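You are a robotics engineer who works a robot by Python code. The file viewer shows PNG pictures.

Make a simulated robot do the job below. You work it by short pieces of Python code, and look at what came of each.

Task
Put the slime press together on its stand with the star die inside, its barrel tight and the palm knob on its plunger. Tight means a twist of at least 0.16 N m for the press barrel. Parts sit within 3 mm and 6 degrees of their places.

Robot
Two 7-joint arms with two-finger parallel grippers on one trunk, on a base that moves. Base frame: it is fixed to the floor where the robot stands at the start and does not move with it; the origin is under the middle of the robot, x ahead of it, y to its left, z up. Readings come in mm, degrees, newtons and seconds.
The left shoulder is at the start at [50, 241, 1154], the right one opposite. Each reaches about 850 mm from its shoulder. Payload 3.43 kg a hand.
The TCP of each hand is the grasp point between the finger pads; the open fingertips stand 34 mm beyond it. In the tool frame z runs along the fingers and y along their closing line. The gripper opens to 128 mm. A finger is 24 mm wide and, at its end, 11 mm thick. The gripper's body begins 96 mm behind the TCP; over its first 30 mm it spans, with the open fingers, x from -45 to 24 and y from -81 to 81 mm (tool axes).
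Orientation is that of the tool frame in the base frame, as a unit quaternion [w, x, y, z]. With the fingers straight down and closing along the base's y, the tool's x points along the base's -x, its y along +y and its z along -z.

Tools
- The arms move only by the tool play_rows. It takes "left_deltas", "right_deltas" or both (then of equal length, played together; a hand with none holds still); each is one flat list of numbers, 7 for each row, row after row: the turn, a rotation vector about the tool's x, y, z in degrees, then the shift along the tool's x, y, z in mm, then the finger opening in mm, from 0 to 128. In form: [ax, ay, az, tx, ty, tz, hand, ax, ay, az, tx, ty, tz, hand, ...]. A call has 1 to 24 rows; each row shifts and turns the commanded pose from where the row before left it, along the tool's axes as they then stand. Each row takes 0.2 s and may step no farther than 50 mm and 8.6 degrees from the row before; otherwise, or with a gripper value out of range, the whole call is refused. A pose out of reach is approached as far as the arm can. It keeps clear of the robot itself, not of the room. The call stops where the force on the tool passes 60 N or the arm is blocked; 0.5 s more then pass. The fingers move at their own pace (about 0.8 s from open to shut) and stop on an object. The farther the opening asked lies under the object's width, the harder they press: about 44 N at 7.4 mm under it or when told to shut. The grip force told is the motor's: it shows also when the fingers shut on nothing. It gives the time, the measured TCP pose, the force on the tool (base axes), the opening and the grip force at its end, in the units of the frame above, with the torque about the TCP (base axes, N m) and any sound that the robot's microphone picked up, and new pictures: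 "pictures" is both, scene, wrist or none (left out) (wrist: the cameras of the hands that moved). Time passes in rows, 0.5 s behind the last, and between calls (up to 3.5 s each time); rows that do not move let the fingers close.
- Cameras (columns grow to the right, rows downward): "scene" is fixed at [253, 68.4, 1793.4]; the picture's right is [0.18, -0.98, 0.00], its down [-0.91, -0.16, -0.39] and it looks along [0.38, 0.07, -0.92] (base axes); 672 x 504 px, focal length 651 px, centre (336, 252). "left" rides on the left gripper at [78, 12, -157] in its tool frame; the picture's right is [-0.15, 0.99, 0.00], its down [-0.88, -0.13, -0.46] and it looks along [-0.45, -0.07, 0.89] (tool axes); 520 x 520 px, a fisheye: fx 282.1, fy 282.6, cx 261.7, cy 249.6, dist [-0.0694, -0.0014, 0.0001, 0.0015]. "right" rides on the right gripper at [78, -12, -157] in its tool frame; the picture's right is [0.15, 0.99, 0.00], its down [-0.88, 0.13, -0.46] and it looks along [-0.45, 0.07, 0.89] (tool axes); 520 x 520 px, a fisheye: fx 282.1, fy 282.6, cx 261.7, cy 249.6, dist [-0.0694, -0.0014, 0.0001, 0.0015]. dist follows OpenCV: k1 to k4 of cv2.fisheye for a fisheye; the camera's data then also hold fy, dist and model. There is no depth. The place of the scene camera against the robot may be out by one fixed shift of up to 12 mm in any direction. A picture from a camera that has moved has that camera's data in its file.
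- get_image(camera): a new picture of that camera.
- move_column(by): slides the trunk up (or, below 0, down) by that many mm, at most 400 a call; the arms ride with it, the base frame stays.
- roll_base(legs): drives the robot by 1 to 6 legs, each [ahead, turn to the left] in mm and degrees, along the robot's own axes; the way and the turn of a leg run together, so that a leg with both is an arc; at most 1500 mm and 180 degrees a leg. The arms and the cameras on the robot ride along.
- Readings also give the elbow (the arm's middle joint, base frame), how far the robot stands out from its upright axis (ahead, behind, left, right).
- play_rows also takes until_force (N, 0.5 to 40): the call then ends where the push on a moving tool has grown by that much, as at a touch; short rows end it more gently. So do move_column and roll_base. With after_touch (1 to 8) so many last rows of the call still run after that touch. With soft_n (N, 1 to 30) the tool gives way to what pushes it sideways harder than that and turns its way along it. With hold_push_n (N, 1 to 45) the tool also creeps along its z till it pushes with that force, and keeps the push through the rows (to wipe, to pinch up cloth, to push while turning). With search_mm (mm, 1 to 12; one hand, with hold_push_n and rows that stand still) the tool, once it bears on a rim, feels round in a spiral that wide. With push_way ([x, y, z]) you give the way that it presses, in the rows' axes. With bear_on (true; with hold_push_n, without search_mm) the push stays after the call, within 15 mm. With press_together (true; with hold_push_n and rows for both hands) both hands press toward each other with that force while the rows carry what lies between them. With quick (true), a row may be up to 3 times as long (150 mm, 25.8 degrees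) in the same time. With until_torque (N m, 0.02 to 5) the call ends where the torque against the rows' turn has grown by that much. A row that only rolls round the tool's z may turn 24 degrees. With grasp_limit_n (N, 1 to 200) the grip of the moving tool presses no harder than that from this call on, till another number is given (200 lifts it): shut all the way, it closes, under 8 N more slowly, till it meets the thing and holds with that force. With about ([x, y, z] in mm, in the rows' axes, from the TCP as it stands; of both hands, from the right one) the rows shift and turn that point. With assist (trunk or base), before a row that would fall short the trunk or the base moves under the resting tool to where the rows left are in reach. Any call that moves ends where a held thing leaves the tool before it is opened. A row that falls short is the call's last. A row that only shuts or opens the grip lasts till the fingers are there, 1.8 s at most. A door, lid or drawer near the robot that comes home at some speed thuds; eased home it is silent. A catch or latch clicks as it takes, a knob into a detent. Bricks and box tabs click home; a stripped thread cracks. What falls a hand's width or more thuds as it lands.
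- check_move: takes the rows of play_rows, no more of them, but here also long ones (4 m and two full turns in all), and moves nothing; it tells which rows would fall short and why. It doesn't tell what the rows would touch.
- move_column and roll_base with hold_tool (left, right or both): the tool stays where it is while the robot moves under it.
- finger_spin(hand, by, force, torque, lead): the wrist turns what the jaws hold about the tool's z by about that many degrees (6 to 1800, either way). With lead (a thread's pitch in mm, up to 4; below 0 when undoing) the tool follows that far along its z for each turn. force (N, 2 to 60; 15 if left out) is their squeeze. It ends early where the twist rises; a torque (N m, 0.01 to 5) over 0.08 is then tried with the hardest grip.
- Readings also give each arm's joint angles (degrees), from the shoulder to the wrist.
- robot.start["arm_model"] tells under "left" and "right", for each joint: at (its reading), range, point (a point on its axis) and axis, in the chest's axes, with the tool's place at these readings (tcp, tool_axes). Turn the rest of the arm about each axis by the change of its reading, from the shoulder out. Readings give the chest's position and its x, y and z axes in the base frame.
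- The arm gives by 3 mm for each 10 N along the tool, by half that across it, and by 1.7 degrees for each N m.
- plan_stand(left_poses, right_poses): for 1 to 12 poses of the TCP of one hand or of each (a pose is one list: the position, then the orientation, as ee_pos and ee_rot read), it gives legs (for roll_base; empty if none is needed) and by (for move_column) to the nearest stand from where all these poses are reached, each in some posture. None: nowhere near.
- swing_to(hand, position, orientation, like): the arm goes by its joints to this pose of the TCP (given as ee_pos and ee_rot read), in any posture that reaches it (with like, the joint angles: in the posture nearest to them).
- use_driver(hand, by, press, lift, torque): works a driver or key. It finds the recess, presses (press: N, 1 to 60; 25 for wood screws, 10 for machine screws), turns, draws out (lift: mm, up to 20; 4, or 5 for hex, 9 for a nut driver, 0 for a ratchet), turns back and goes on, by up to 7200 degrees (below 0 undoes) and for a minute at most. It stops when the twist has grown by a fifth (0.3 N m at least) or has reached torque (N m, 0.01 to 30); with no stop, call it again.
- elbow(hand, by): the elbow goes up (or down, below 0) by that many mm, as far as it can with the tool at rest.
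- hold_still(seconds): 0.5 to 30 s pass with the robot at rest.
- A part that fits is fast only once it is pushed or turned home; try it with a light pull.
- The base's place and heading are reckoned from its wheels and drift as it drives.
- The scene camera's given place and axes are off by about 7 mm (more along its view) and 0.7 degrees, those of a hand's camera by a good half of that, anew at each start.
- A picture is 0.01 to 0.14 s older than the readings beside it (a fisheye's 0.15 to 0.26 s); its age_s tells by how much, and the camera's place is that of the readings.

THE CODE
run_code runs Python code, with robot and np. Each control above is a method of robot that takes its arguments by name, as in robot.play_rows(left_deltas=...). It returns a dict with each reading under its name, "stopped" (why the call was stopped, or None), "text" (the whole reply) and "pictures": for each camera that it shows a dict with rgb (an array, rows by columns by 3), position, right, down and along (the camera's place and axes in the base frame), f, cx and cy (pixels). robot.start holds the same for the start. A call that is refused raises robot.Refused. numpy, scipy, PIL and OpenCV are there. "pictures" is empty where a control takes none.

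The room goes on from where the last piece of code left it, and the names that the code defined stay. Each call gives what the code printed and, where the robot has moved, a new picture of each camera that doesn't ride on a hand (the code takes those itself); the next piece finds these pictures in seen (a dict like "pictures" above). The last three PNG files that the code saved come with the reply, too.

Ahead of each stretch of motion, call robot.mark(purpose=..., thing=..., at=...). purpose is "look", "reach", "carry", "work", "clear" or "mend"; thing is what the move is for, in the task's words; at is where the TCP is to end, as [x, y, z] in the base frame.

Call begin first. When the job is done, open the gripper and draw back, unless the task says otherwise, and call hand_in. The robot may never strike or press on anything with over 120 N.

Request:
begin()

```text
The code runs in /workdir/runs/start0.
time: 0.0
left_ee_pos: [295.5, 225.5, 1096.9]
left_ee_rot: [0.001, 0.001, 1.0, -0.001]
left_wrist_force: [-0.3, 0.2, 0.1]
left_wrist_torque: [0.02, 0.0, 0.01]
left_opening: 128.2
left_finger_force: 0.0
left_joint angles: [-18.3, 128.6, 48.6, 127.8, -46.8, 85.0, -121.5]
left_elbow: [127.7, 472.7, 1346.4]
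right_ee_pos: [465.4, -97.9, 1033.3]
right_ee_rot: [0.0, 0.0, 1.0, 0.0]
right_wrist_force: [-0.2, -0.5, 0.3]
right_wrist_torque: [0.01, -0.01, 0.02]
right_opening: 128.0
right_finger_force: 0.0
right_joint angles: [93.5, 24.9, -73.8, 91.5, -86.2, 107.5, -112.4]
right_elbow: [338.1, -353.3, 1176.7]
trunk travel left (down, up): [-325.0, 76.0]
robot x, y, heading: [0.1, 0.2, -0.1]
stands out: [511.0, 280.0, 544.0, 421.0]
chest position: [0.1, 0.0, 1154.0]
chest axes: [[1.0, 0.0, 0.0], [0.0, 1.0, 0.0], [0.0, 0.0, 1.0]]
at 0 s; pictures: scene
```

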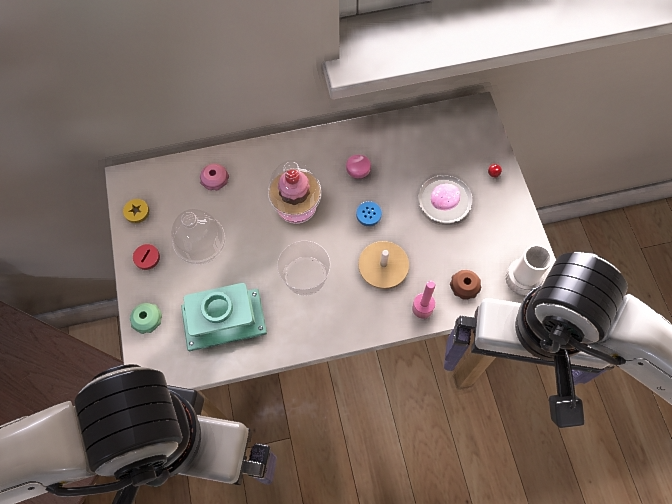

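```python
from PIL import Image
import os, json
print(robot.start.keys())
print(robot.start['text'] if 'text' in robot.start else '')
p=robot.start['pictures']['scene']
print({k:v for k,v in p.items() if k!='rgb'})
print(robot.start['arm_model'])
im=Image.fromarray(p['rgb'])
im.crop((100,140,340,380)).resize((1200,1200),Image.LANCZOS).save('a.png')
im.crop((330,120,580,370)).resize((1200,1200),Image.LANCZOS).save('b.png')
L=robot.get_image(camera='left');R=robot.get_image(camera='right')
print(L.keys())
Image.fromarray(np.hstack([L['pictures']['left']['rgb'],R['pictures']['right']['rgb']])).resize((2080,1040),Image.LANCZOS).save('c.png')
print({k:v for k,v in L['pictures']['left'].items() if k!='rgb'})
print({k:v for k,v in R['pictures']['right'].items() if k!='rgb'})
```

```text
dict_keys(['stopped', 'text', 'time', 'left_ee_pos', 'left_ee_rot', 'left_wrist_force', 'left_wrist_torque', 'left_opening', 'left_finger_force', 'left_joint angles', 'left_elbow', 'right_ee_pos', 'right_ee_rot', 'right_wrist_force', 'right_wrist_torque', 'right_opening', 'right_finger_force', 'right_joint angles', 'right_elbow', 'trunk travel left (down, up)', 'robot x, y, heading', 'stands out', 'chest position', 'chest axes', 'pictures', 'arm_model'])
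time: 0.0
left_ee_pos: [295.5, 225.5, 1096.9]
left_ee_rot: [0.001, 0.001, 1.0, -0.001]
left_wrist_force: [-0.3, 0.2, 0.1]
left_wrist_torque: [0.02, 0.0, 0.01]
left_opening: 128.2
left_finger_force: 0.0
left_joint angles: [-18.3, 128.6, 48.6, 127.8, -46.8, 85.0, -121.5]
left_elbow: [127.7, 472.7, 1346.4]
right_ee_pos: [465.4, -97.9, 1033.3]
right_ee_rot: [0.0, 0.0, 1.0, 0.0]
right_wrist_force: [-0.2, -0.5, 0.3]
right_wrist_torque: [0.01, -0.01, 0.02]
right_opening: 128.0
right_finger_force: 0.0
right_joint angles: [93.5, 24.9, -73.8, 91.5, -86.2, 107.5, -112.4]
right_elbow: [338.1, -353.3, 1176.7]
trunk travel left (down, up): [-325.0, 76.0]
robot x, y, heading: [0.1, 0.2, -0.1]
stands out: [511.0, 280.0, 544.0, 421.0]
chest position: [0.1, 0.0, 1154.0]
chest axes: [[1.0, 0.0, 0.0], [0.0, 1.0, 0.0], [0.0, 0.0, 1.0]]
{'position': array([ 253. ,   68.4, 1793.4]), 'right': array([ 0.1785, -0.9839,  0.    ]), 'down': array([-0.9059, -0.1643, -0.3904]), 'along': array([ 0.3841,  0.0697, -0.9207]), 'f': 651.2, 'cx': 336.0, 'cy': 252.0, 'age_s': 0.092}
{'left': {'at': [-18.33, 128.59, 48.65, 127.77, -46.8, 85.02, -121.52], 'range': [[-66.0, 170.0], [-23.0, 147.0], [-147.0, 147.0], [2.0, 144.0], [-164.0, 164.0], [-115.0, 115.0], [-172.0, 172.0]], 'point': [[50.0, 176.7, 0.0], [50.0, 241.1, 0.0], [68.2, 313.8, 55.1], [127.0, 474.1, 190.5], [190.2, 399.2, 195.8], [296.5, 226.1, 178.2], [296.5, 226.1, 123.2]], 'axis': [[0.0, -1.0, 0.0], [0.9492, 0.0, -0.3145], [-0.1962, -0.7817, -0.592], [0.5501, 0.4121, -0.7263], [-0.5215, 0.8488, 0.0866], [0.852, 0.5235, -0.0002], [0.0, 0.0003, 1.0]], 'slides': [False, False, False, False, False, False, False], 'tcp': [296.5, 226.0, -57.8], 'tool_axes': [[-1.0, -0.0008, 0.0], [-0.0008, 1.0, -0.0003], [0.0, -0.0003, -1.0]]}, 'right': {'at': [93.53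, 24.88, -73.84, 91.45, -86.18, 107.52, -112.36], 'range': [[-66.0, 170.0], [-23.0, 147.0], [-147.0, 147.0], [2.0, 144.0], [-164.0, 164.0], [-115.0, 115.0], [-172.0, 172.0]], 'point': [[50.0, -176.8, 0.0], [50.0, -241.2, 0.0], [134.2, -280.3, 5.2], [338.4, -354.1, 23.4], [391.6, -277.4, 53.6], [465.6, -97.6, 115.0], [465.6, -97.6, 60.0]], 'axis': [[0.0, -1.0, 0.0], [0.0616, 0.0, -0.9981], [0.9055, -0.4207, 0.0558], [-0.176, -0.2526, 0.9514], [0.363, 0.8817, 0.3012], [-0.9247, 0.3807, 0.0001], [0.0, 0.0002, -1.0]], 'slides': [False, False, False, False, False, False, False], 'tcp': [465.6, -97.5, -121.0], 'tool_axes': [[-1.0, 0.0003, 0.0], [0.0003, 1.0, 0.0002], [0.0, 0.0002, -1.0]]}}
dict_keys(['stopped', 'text', 'taken', 'pictures'])
{'position': array([ 218.4,  238.2, 1253.1]), 'right': array([ 1.450e-01,  9.894e-01, -2.000e-04]), 'down': array([ 0.8805, -0.129 ,  0.456 ]), 'along': array([ 0.4512, -0.0663, -0.8899]), 'f': 282.1, 'cx': 261.7, 'cy': 249.6, 'fy': 282.6, 'dist': array([-0.0694, -0.0014,  0.0001,  0.0015]), 'model': 'fisheye', 'age_s': 0.18}
{'position': array([ 388.2, -107.6, 1189. ]), 'right': array([-1.468e-01,  9.892e-01,  6.000e-04]), 'down': array([0.8806, 0.1305, 0.4557]), 'along': array([ 0.4507,  0.0674, -0.8901]), 'f': 282.1, 'cx': 261.7, 'cy': 249.6, 'fy': 282.6, 'dist': array([-0.0694, -0.0014,  0.0001,  0.0015]), 'model': 'fisheye', 'age_s': 0.242}
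at 0 s; pictures: a.png, b.png
```

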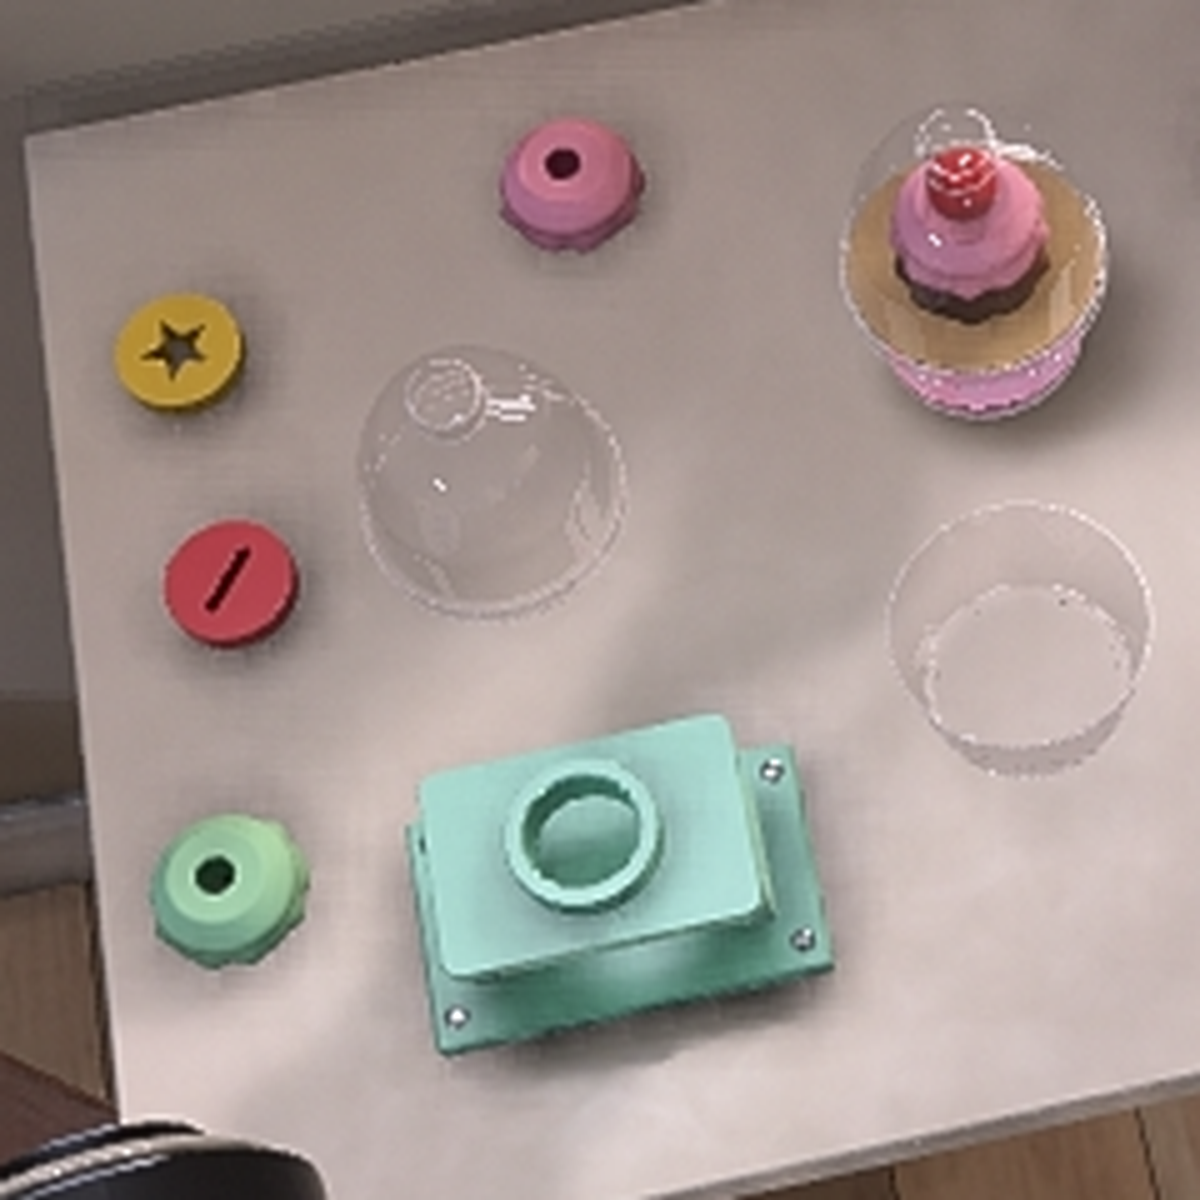

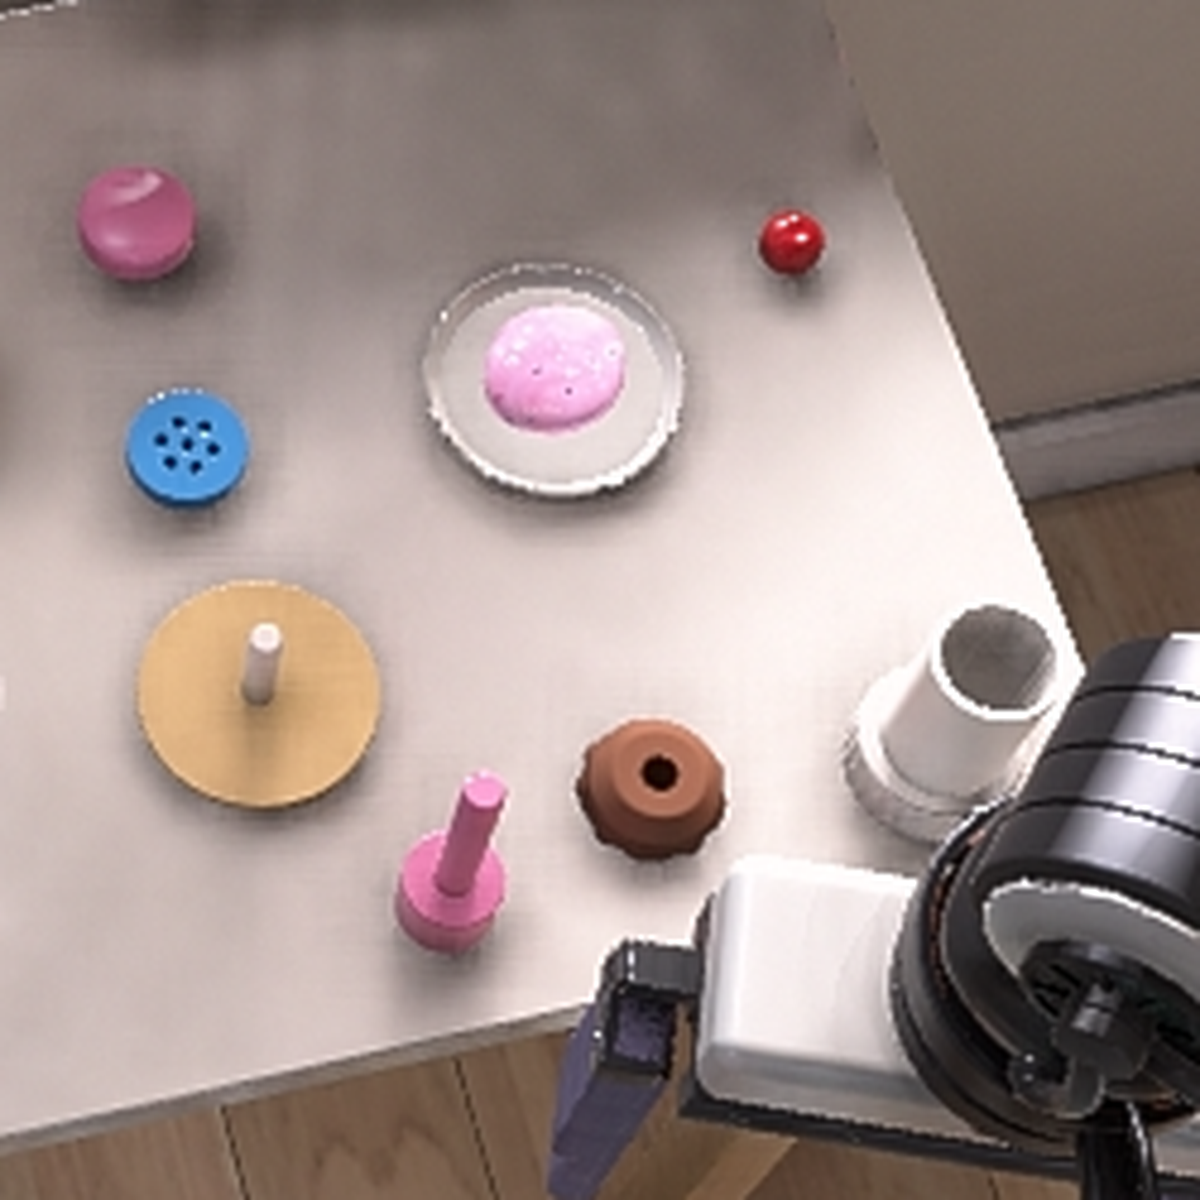

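View /workdir/runs/start0/c.png

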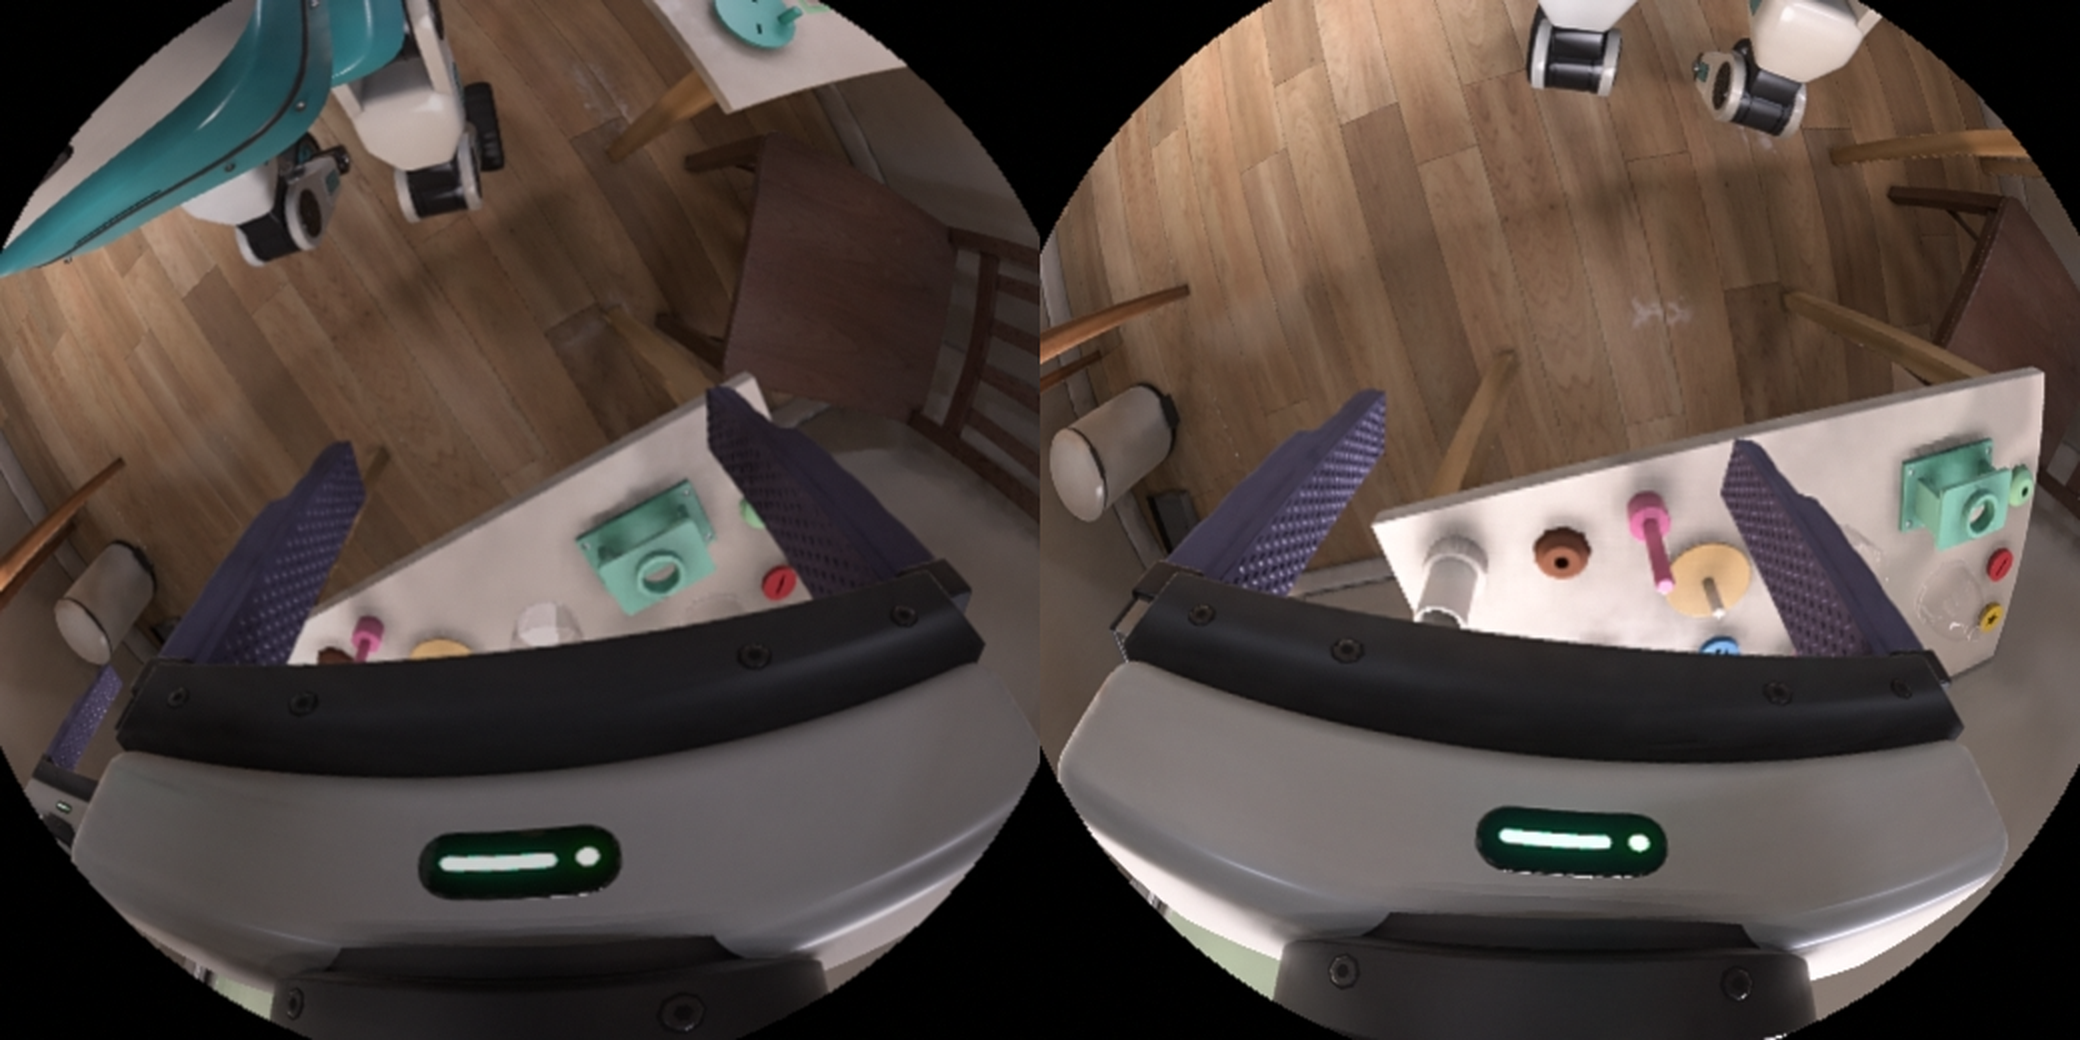

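```python
import cv2
from scipy.spatial.transform import Rotation as Rot
from PIL import ImageDraw
def grab(cam,n=6):
    ps=[robot.get_image(camera=cam)['pictures'][cam] for _ in range(n)]
    p=dict(ps[-1]); p['rgb']=np.mean([q['rgb'].astype(float) for q in ps],0).round().astype(np.uint8)
    return p
def Rc(p): 
    M=np.array([p['right'],p['down'],p['along']],float).T
    u,s,vt=np.linalg.svd(M); return u@vt
def ray(p,u,v):
    x=(u-p['cx'])/p['f']; y=(v-p['cy'])/p.get('fy',p['f'])
    if p.get('model')=='fisheye':
        td=np.hypot(x,y); t=td; k=p['dist']
        for _ in range(20):
            fv=t*(1+k[0]*t**2+k[1]*t**4+k[2]*t**6+k[3]*t**8)-td
            t-=fv/(1+3*k[0]*t**2+5*k[1]*t**4+7*k[2]*t**6+9*k[3]*t**8)
        d=np.array([np.sin(t)*x/max(td,1e-9),np.sin(t)*y/max(td,1e-9),np.cos(t)])
    else:
        d=np.array([x,y,1.]); d/=np.linalg.norm(d)
    return np.array(p['position'],float),Rc(p)@d
def proj(p,X):
    X=np.atleast_2d(np.array(X,float)); c=(X-p['position'])@Rc(p)
    if p.get('model')=='fisheye':
        r=np.hypot(c[:,0],c[:,1]); t=np.arctan2(r,c[:,2]); k=p['dist']
        td=t*(1+k[0]*t**2+k[1]*t**4+k[2]*t**6+k[3]*t**8)
        return np.c_[p['cx']+p['f']*td*c[:,0]/np.maximum(r,1e-9),p['cy']+p['fy']*td*c[:,1]/np.maximum(r,1e-9)]
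    return np.c_[p['cx']+p['f']*c[:,0]/c[:,2],p['cy']+p['f']*c[:,1]/c[:,2]]
def onz(p,u,v,z):
    o,d=ray(p,u,v); return o+d*(z-o[2])/d[2]
def tri(*obs):
    A=np.zeros((3,3));b=np.zeros(3);rs=[]
    for p,u,v in obs:
        o,d=ray(p,u,v);M=np.eye(3)-np.outer(d,d);A+=M;b+=M@o;rs.append((o,M))
    X=np.linalg.solve(A,b); return X.round(1),[round(float(np.linalg.norm(M@(X-o))),1) for o,M in rs]
def crop(p,box,S=None,name=None,marks=None,gamma=1.0,grid=10):
    x0,y0,x1,y1=box; S=S or max(1,int(1100/max(x1-x0,y1-y0)))
    a=p['rgb'][y0:y1,x0:x1]
    if gamma!=1: a=(255*(a/255.)**gamma).astype(np.uint8)
    im=Image.fromarray(a).resize(((x1-x0)*S,(y1-y0)*S),Image.BICUBIC); d=ImageDraw.Draw(im)
    if grid:
        for x in range(-(-x0//grid)*grid,x1,grid):
            X=(x-x0+.5)*S; d.line([X,0,X,8],fill=(255,255,0)); d.text((X+2,8),str(x),fill=(255,255,0))
        for y in range(-(-y0//grid)*grid,y1,grid):
            Y=(y-y0+.5)*S; d.line([0,Y,8,Y],fill=(255,255,0)); d.text((10,Y-5),str(y),fill=(255,255,0))
    for m in (marks or []):
        pts,col=m
        for u,v in pts:
            X=(u-x0+.5)*S;Y=(v-y0+.5)*S; d.ellipse([X-1.2,Y-1.2,X+1.2,Y+1.2],fill=col)
    if name: im.save(name)
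    return im
def circ(c,r,n=72):
    a=np.linspace(0,2*np.pi,n,endpoint=False); return np.c_[c[0]+r*np.cos(a),c[1]+r*np.sin(a),np.full(n,c[2])]
S0=grab('scene',8);L0=grab('left',8);R0=grab('right',8)
crop(S0,(175,270,275,360),name='a.png')
crop(L0,(280,230,400,320),name='b.png',gamma=0.8)
crop(R0,(170,230,370,330),name='c.png',gamma=1.3)
```

```text
at 0 s; pictures: a.png, b.png, c.png
```

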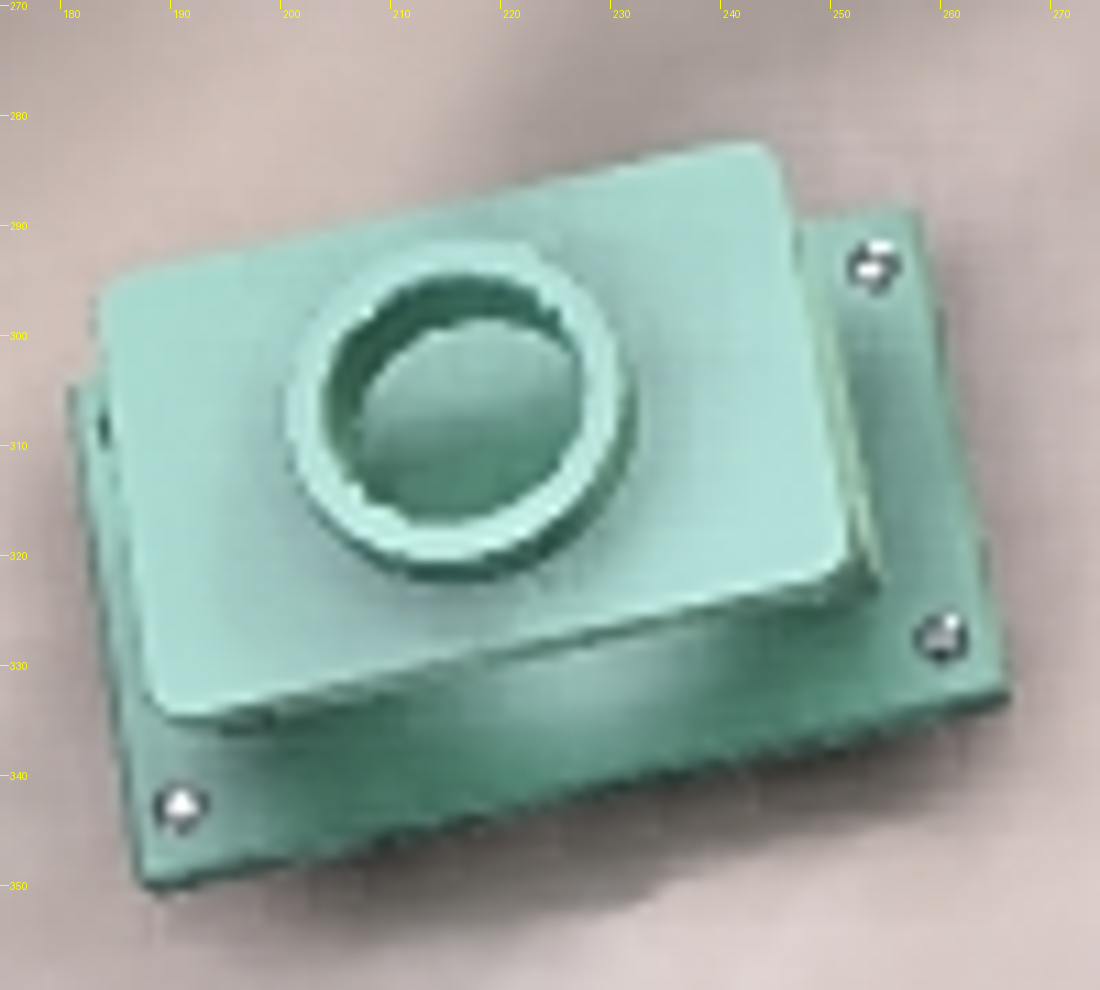

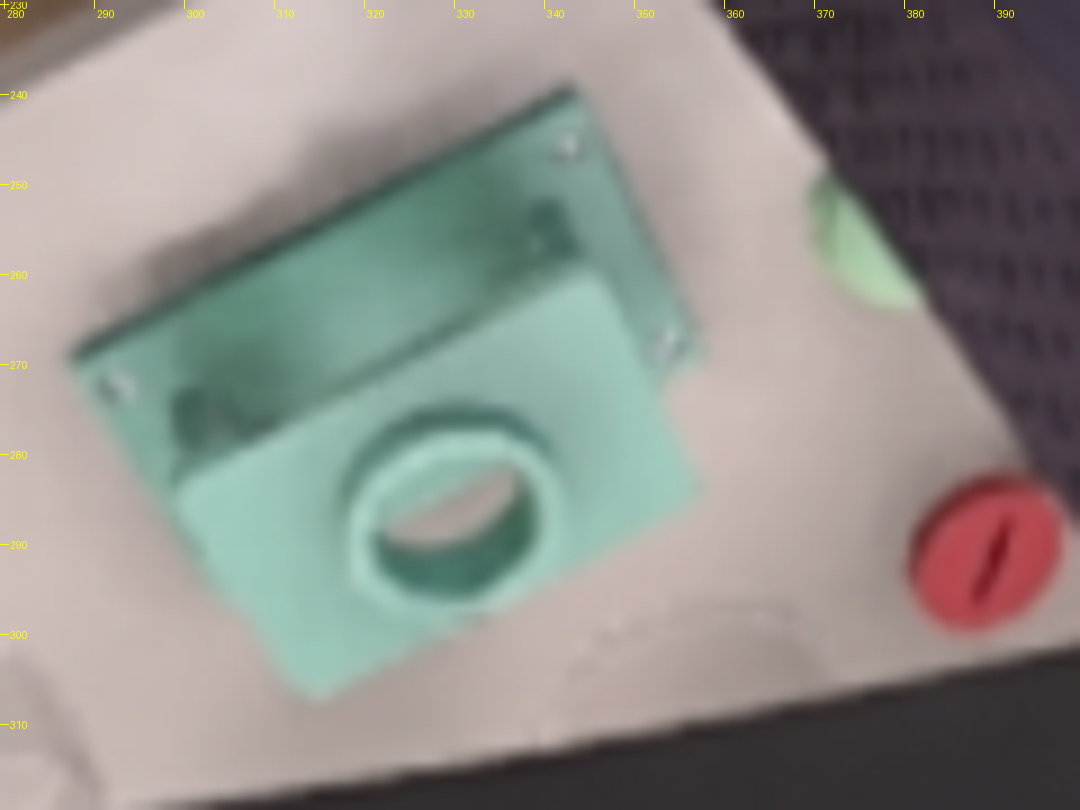

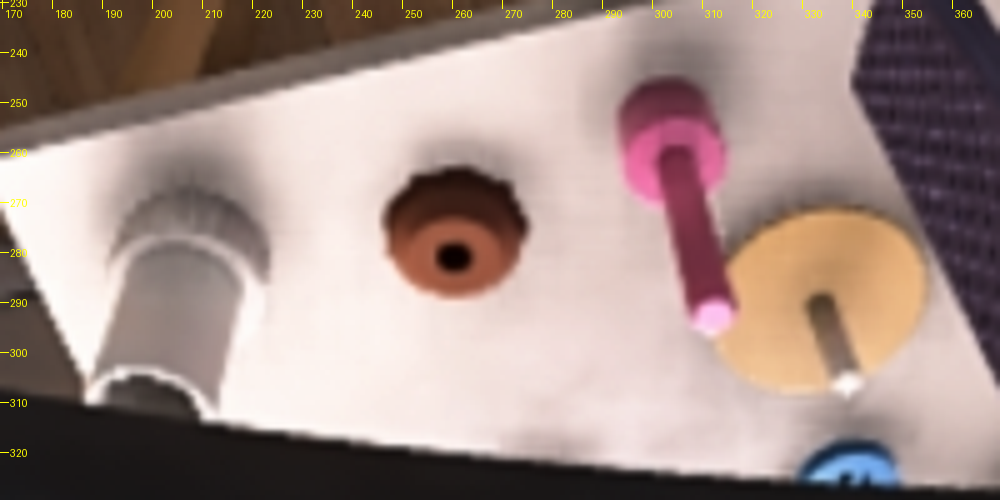

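```python
crop(R0,(420,210,510,330),name='a.png',gamma=0.9)
crop(S0,(115,190,175,280),name='b.png')
crop(S0,(400,235,560,330),name='c.png',gamma=1.5)
print('neck',tri((S0,216,305.8),(L0,330.2,287.8)))
print('screwNL',tri((S0,190.9,342.8),(L0,342.8,246)))
print('screwNR',tri((S0,260,327.4),(L0,292.6,272.5)))
print('red',tri((S0,146.2,256),(L0,389.6,291.5)))
print('rodtop',tri((S0,431,284.5),(R0,312,293)))
print('peg top',tri((S0,385,252.3),(R0,339,306.3)))
print('brown',tri((S0,466.8,280.5),(R0,260.3,281)))
```

```text
neck (array([536.6, 317.6, 819.7]), [6.4, 6.4])
screwNL (array([486.3, 359.3, 753.3]), [6.9, 6.9])
screwNR (array([534.5, 252.4, 748.9]), [5.3, 5.3])
red (array([613.7, 470.8, 770.7]), [8.2, 8.2])
rodtop (array([603.1,  -8.8, 882.1]), [4.1, 4.1])
peg top (array([667.6,  66.1, 821.9]), [4.7, 4.7])
brown (array([659. , -73.6, 782.4]), [5.1, 5.1])
at 0 s; pictures: a.png, b.png, c.png
```

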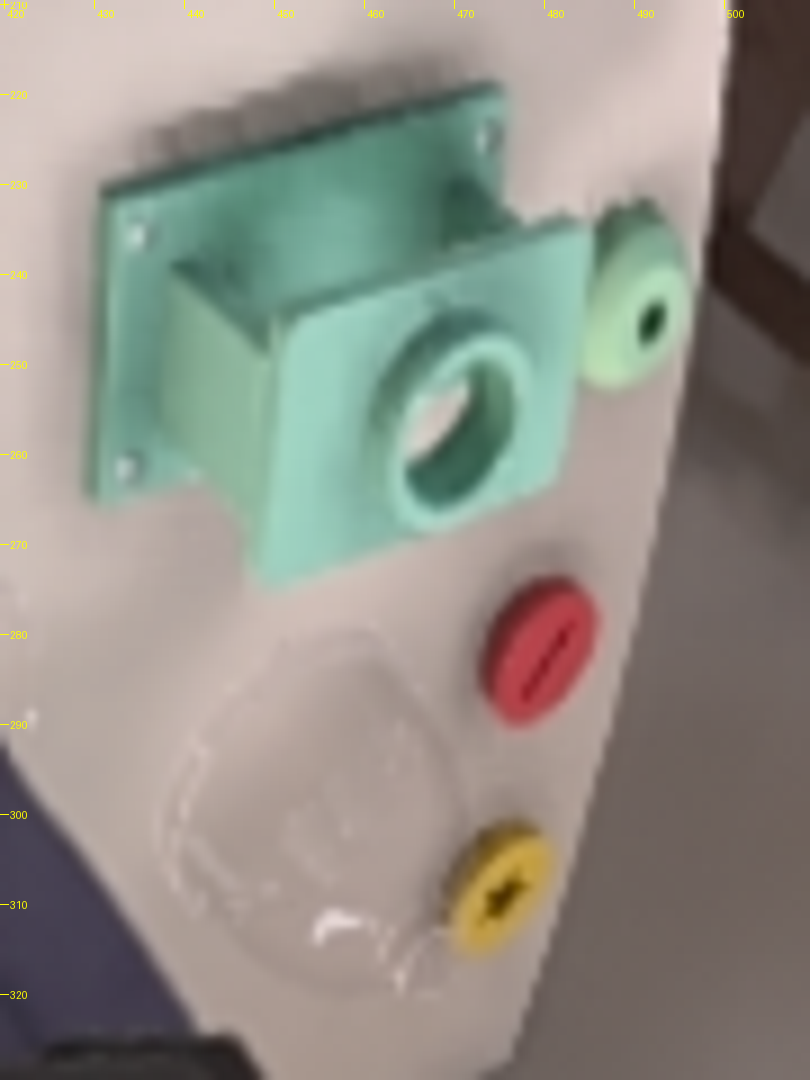

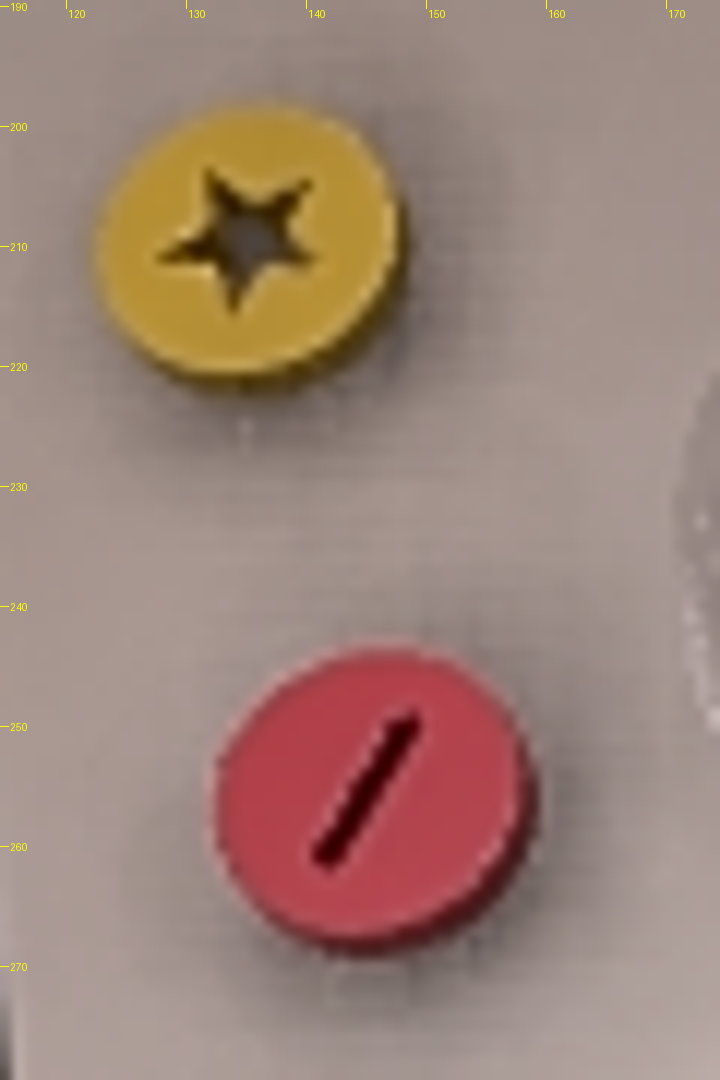

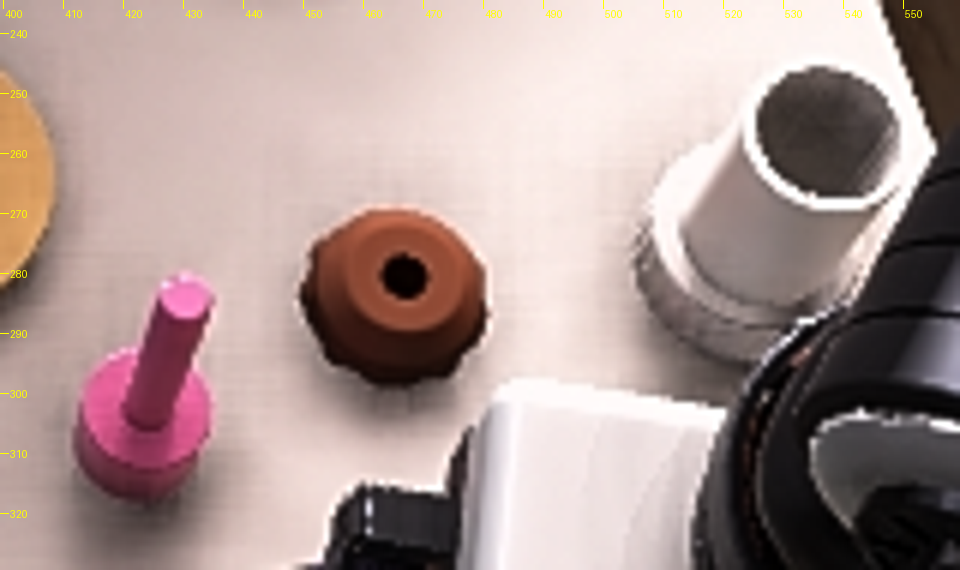

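```python
from scipy.optimize import least_squares
def q2R(q): return Rot.from_quat([q[1],q[2],q[3],q[0]]).as_matrix()
def R2q(R):
    q=Rot.from_matrix(R).as_quat(); return [float(q[3]),float(q[0]),float(q[1]),float(q[2])]
CAL={'scene':np.zeros(6),'left':np.zeros(6),'right':np.zeros(6)}
S0['cam']='scene';L0['cam']='left';R0['cam']='right'
def corr(p,c=None):
    c=CAL[p['cam']] if c is None else c
    R=Rc(p); q=dict(p); q['position']=np.array(p['position'])+R@c[:3]
    R2=R@Rot.from_rotvec(np.radians(c[3:6])).as_matrix()
    q['right'],q['down'],q['along']=R2.T; return q
OBS={ 'neck':[(S0,216,305.8),(L0,330.2,287.8),(R0,470.3,257.3)],
 'sNL':[(S0,190.9,342.8),(L0,342.8,246),(R0,473.8,224.7)],
 'sNR':[(S0,260,327.4),(L0,292.6,272.5),(R0,434.7,235.3)],
 'sFR':[(S0,253.8,293.7),(R0,433.7,261.5)],
 'red':[(S0,145.2,255.3),(L0,389.6,291.5),(R0,480.2,283)],
 'die':[(S0,134.8,209.5),(R0,475.5,309.3)],
 'green':[(S0,142.6,314.7),(R0,492,245.3)],
 'rod':[(S0,430.4,284.2),(R0,312,293)],
 'brown':[(S0,466.8,280.5),(R0,260.3,281)],
 'peg':[(S0,384.8,252.3),(R0,339,306.3)],
 'pist':[(S0,423.9,302.5),(R0,304.5,261.5)],
}
def BA(OBS,extra=None,verbose=True):
    names=list(OBS); X0=np.array([tri(*[(corr(p),u,v) for p,u,v in OBS[n]])[0] for n in names])
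    cams=['scene','left','right']
    sig={'scene':np.array([6,6,9,.5,.5,.5]),'left':np.array([3,3,3,.3,.3,.3]),'right':np.array([3,3,3,.3,.3,.3])}
    def f(x):
        C={c:x[6*i:6*i+6] for i,c in enumerate(cams)}; X=dict(zip(names,x[18:].reshape(-1,3))); r=[]
        cache={}
        for n in names:
            for p,u,v in OBS[n]:
                if id(p) not in cache: cache[id(p)]=corr(p,C[p['cam']])
                r+=list((proj(cache[id(p)],X[n])[0]-[u,v])/0.5)
        for c in cams: r+=list(C[c]/sig[c])
        if extra: r+=list(extra(X,C))
        return np.array(r)
    s=least_squares(f,np.r_[np.concatenate([CAL[c] for c in cams]),X0.ravel()])
    cov=np.linalg.inv(s.jac.T@s.jac); sd=np.sqrt(np.diag(cov))
    for i,c in enumerate(cams): CAL[c]=s.x[6*i:6*i+6].copy()
    X=dict(zip(names,s.x[18:].reshape(-1,3)))
    if verbose:
        for i,c in enumerate(cams): print(c,CAL[c].round(2),sd[6*i:6*i+6].round(2))
        for i,n in enumerate(names): print(n,X[n].round(1),sd[18+3*i:21+3*i].round(1),[(proj(corr(p),X[n])[0]-[u,v]).round(1).tolist() for p,u,v in OBS[n]])
    return X
def ex(X,C): return [(X['sNL'][2]-X['sNR'][2])/.3,(X['sNL'][2]-X['sFR'][2])/.3,(X['red'][2]-X['die'][2])/.3,(X['green'][2]-X['brown'][2])/.5]
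X=BA(OBS,ex)
s=corr(S0)
for n,(u,v) in dict(FL=(105,167),FR=(490,93),Rr=(553,258),NLl=(124,365),N1=(200,389),N2=(445,335)).items(): print(n,onz(s,u,v,748).round())
print('knob',onz(s,358.5,165,775),'barrel',onz(s,526,275,760))
crop(S0,(340,148,380,188),name='a.png',S=22)
crop(R0,(180,250,240,325),name='b.png',gamma=1.5)
```

```text
scene [-1.26 -0.62 -5.01 -0.15 -0.44  0.24] [4.73 4.8  6.34 0.29 0.27 0.25]
left [-1.76 -1.1   0.31  0.05 -0.12  0.15] [2.65 2.59 2.72 0.26 0.26 0.26]
right [ 1.13  1.34  0.45 -0.08 -0.1  -0.16] [2.71 2.48 2.69 0.25 0.26 0.22]
neck [529.  318.8 829.3] [3.9 3.9 5.8] [[-0.0, -0.1], [-0.1, -0.1], [0.1, 0.1]]
sNL [478.4 359.7 766.9] [3.7 4.4 6.5] [[-0.1, -0.1], [-0.1, -0.1], [-0.2, -0.0]]
sNR [523.3 253.9 766.8] [3.9 3.6 6.5] [[0.3, 0.1], [0.1, -0.1], [0.3, 0.2]]
sFR [578.5 277.7 766.9] [4.4 3.8 6.5] [[-0.0, 0.0], [-0.1, 0.0]]
red [612.1 475.7 771.5] [5.2 5.9 7.3] [[-0.0, 0.1], [0.1, 0.3], [-0.0, -0.2]]
die [693.5 519.2 771.5] [6.1 6.5 7.3] [[-0.0, -0.0], [-0.1, -0.1]]
green [507.7 446.6 778.3] [4.1 5.5 7. ] [[0.0, -0.1], [0.0, -0.1]]
rod [606.3  -3.1 873.8] [4.6 2.7 5.7] [[0.2, -0.2], [0.2, -0.2]]
brown [659.6 -69.2 778.3] [5.5 3.2 7. ] [[-0.0, 0.0], [-0.0, 0.0]]
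peg [671.2  72.8 813.3] [5.3 2.9 6.4] [[-0.1, 0.1], [-0.1, 0.1]]
pist [605.9  -3.1 786.1] [5.  2.8 7.5] [[-0.1, 0.1], [-0.1, 0.1]]
FL [779. 610. 748.]
FR [1067.  -78.  748.]
Rr [ 739. -216.  748.]
NLl [427. 463. 748.]
N1 [411. 330. 748.]
N2 [569. -48. 748.]
knob [848.59877908 145.05953408 775.        ] barrel [ 694.43064933 -169.58347615  760.        ]
at 0 s; pictures: a.png, b.png
```

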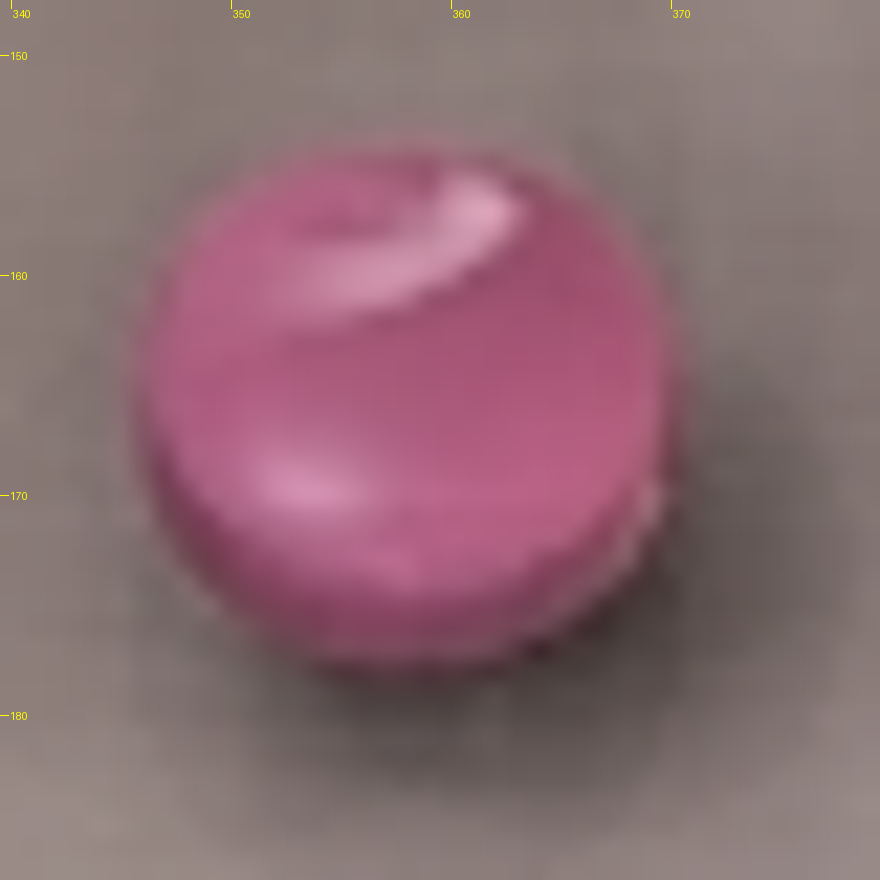

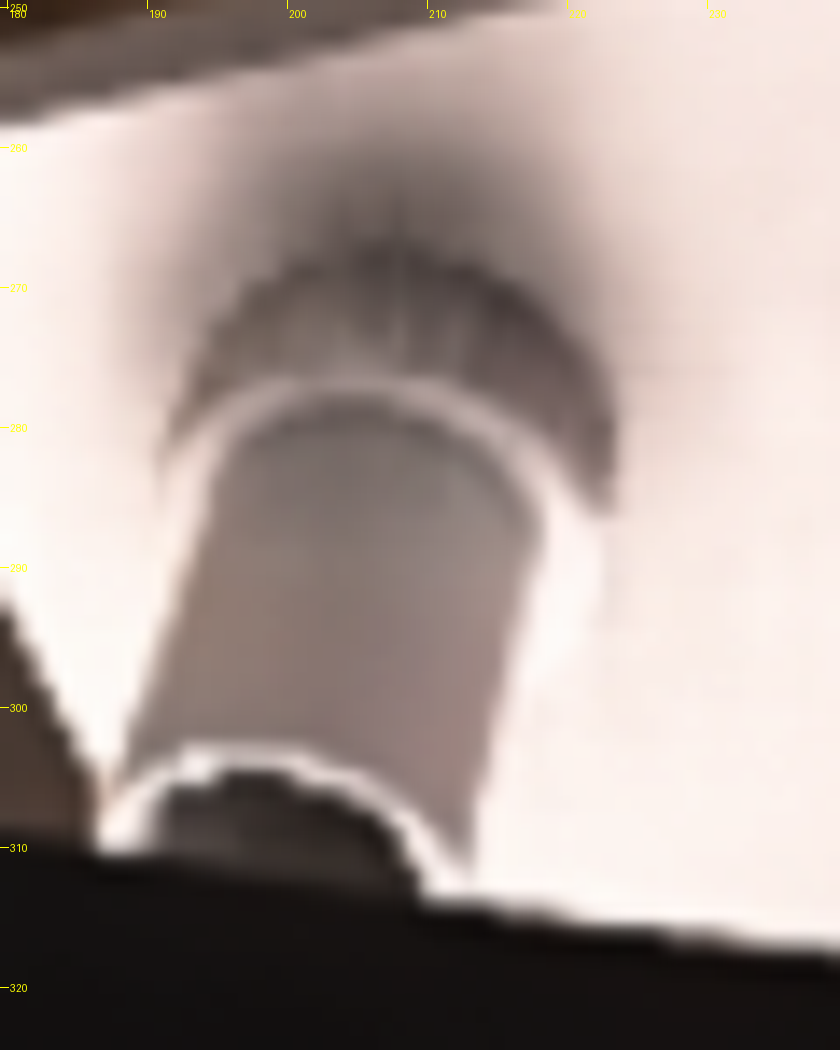

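```python
l=corr(L0); r=corr(R0)
th=np.radians(22.8); T=np.array([[np.cos(th),np.sin(th)],[-np.sin(th),np.cos(th)]])
for n,P in dict(legR=onz(r,236,176,0),legL=onz(r,372,149,0),legL2=onz(l,302,154,0),w1=onz(r,267,47,60),w2=onz(r,352,66,60),w1l=onz(l,135,130,60),w2l=onz(l,220,108,60),chairleg=onz(l,330,158,0),chairleg2=onz(l,344,82,0),seat1=onz(l,362,190,450),seat2=onz(l,382,70,450),t2=onz(l,365,54,750),t2leg=onz(l,306,78,0)).items(): print(n,P.round(),(T@P[:2]).round())
def Rdown(yaw): return Rot.from_euler('z',yaw,degrees=True).as_matrix()@np.diag([-1.,1,-1])
def pose(p,yaw): return [float(v) for v in p]+R2q(Rdown(yaw))
res=robot.plan_stand(left_poses=[pose([693,519,797],23),pose([693,519,920],23),pose([529,319,865],23),pose([529,319,950],23)],
  right_poses=[pose([694,-170,840],23),pose([529,319,900],50),pose([529,319,1060],50),pose([606,-3,860],23),pose([849,145,800],23),pose([849,145,950],23)])
print(res['text'])
```

```text
legR [ 659. -180.    0.] [ 538. -422.]
legL [424. 392.   0.] [543. 197.]
legL2 [404. 389.   0.] [523. 202.]
w1 [  76. -135.   60.] [  18. -154.]
w2 [ 79. 216.  60.] [157. 169.]
w1l [ 138. -330.   60.] [  -1. -358.]
w2l [142.  72.  60.] [158.  11.]
chairleg [435. 516.   0.] [601. 307.]
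chairleg2 [ 74. 629.   0.] [312. 551.]
seat1 [465. 511. 450.] [627. 291.]
seat2 [ 80. 621. 450.] [314. 541.]
t2 [ 99. 447. 750.] [264. 374.]
t2leg [ 49. 456.   0.] [222. 402.]
legs: [[0.0, 33.7], [270.4, 0.0], [0.0, -18.7]]
by: 0.0
at 0 s; pictures: scene
```

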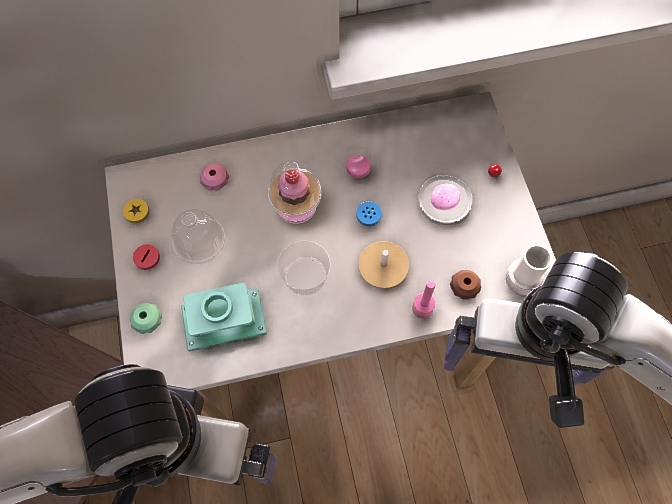

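```python
print(tri((r,267,47),(l,135,130)),tri((r,352,66),(l,220,108)))
LP=[([693,519,797],23),([693,519,920],23),([529,319,865],23),([529,319,950],23)]
RP=[([694,-170,840],23),([529,319,900],50),([529,319,1060],50),([606,-3,860],23),([849,145,800],23),([849,145,950],23)]
def test(ahead,turn):
    a=np.radians(turn); b=np.array([ahead*np.sin(a)/a,ahead*(1-np.cos(a))/a]); Rz=Rot.from_euler('z',-turn,degrees=True).as_matrix()
    tf=lambda P:[pose(Rz@(np.array(p,float)-[b[0],b[1],0]),y-turn) for p,y in P]
    res=robot.plan_stand(left_poses=tf(LP),right_poses=tf(RP)); print(ahead,turn,b.round(),(T@b).round(),res['legs'],res['by'])
    sh={'l':b+Rz[:2,:2].T@[50,241],'r':b+Rz[:2,:2].T@[50,-241]}
    print([int(np.linalg.norm(np.r_[np.array(p[:2])-sh['l'],p[2]+236-1154])) for p,y in LP],[int(np.linalg.norm(np.r_[np.array(p[:2])-sh['r'],p[2]+236-1154])) for p,y in RP])
for a,t in [(250,23),(270,23),(270,28),(290,28),(270,33)]: test(a,t)
crop(L0,(0,0,300,180),name='a.png',gamma=.7,grid=20)
```

```text
(array([ 176.6, -129.9,  466.6]), [12.9, 12.9]) (array([166.5, 119.5, 392.8]), [4.2, 4.2])
250 23 [243.  50.] [244. -49.] [[0.0, -90.0], [-75.0, 0.0], [0.0, 90.0]] 0.0
[560, 547, 339, 336] [320, 494, 513, 274, 565, 553]
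270 23 [263.  53.] [263. -53.] [[0.0, -90.0], [-75.0, 0.0], [0.0, 90.0]] 0.0
[541, 528, 319, 316] [302, 484, 504, 256, 546, 535]
270 28 [259.  65.] [264. -41.] [[0.0, 45.0], [106.1, 0.0], [0.0, -60.0]] 0.0
[561, 547, 343, 340] [291, 457, 479, 232, 523, 510]
290 28 [279.  69.] [284. -44.] [] -200.0
[542, 528, 324, 321] [274, 448, 470, 214, 504, 491]
270 33 [255.  76.] [265. -29.] [[0.0, -90.0], [-75.0, 0.0], [0.0, 75.0]] 0.0
[581, 568, 367, 364] [285, 430, 452, 210, 500, 487]
at 0 s; pictures: scene, a.png
```

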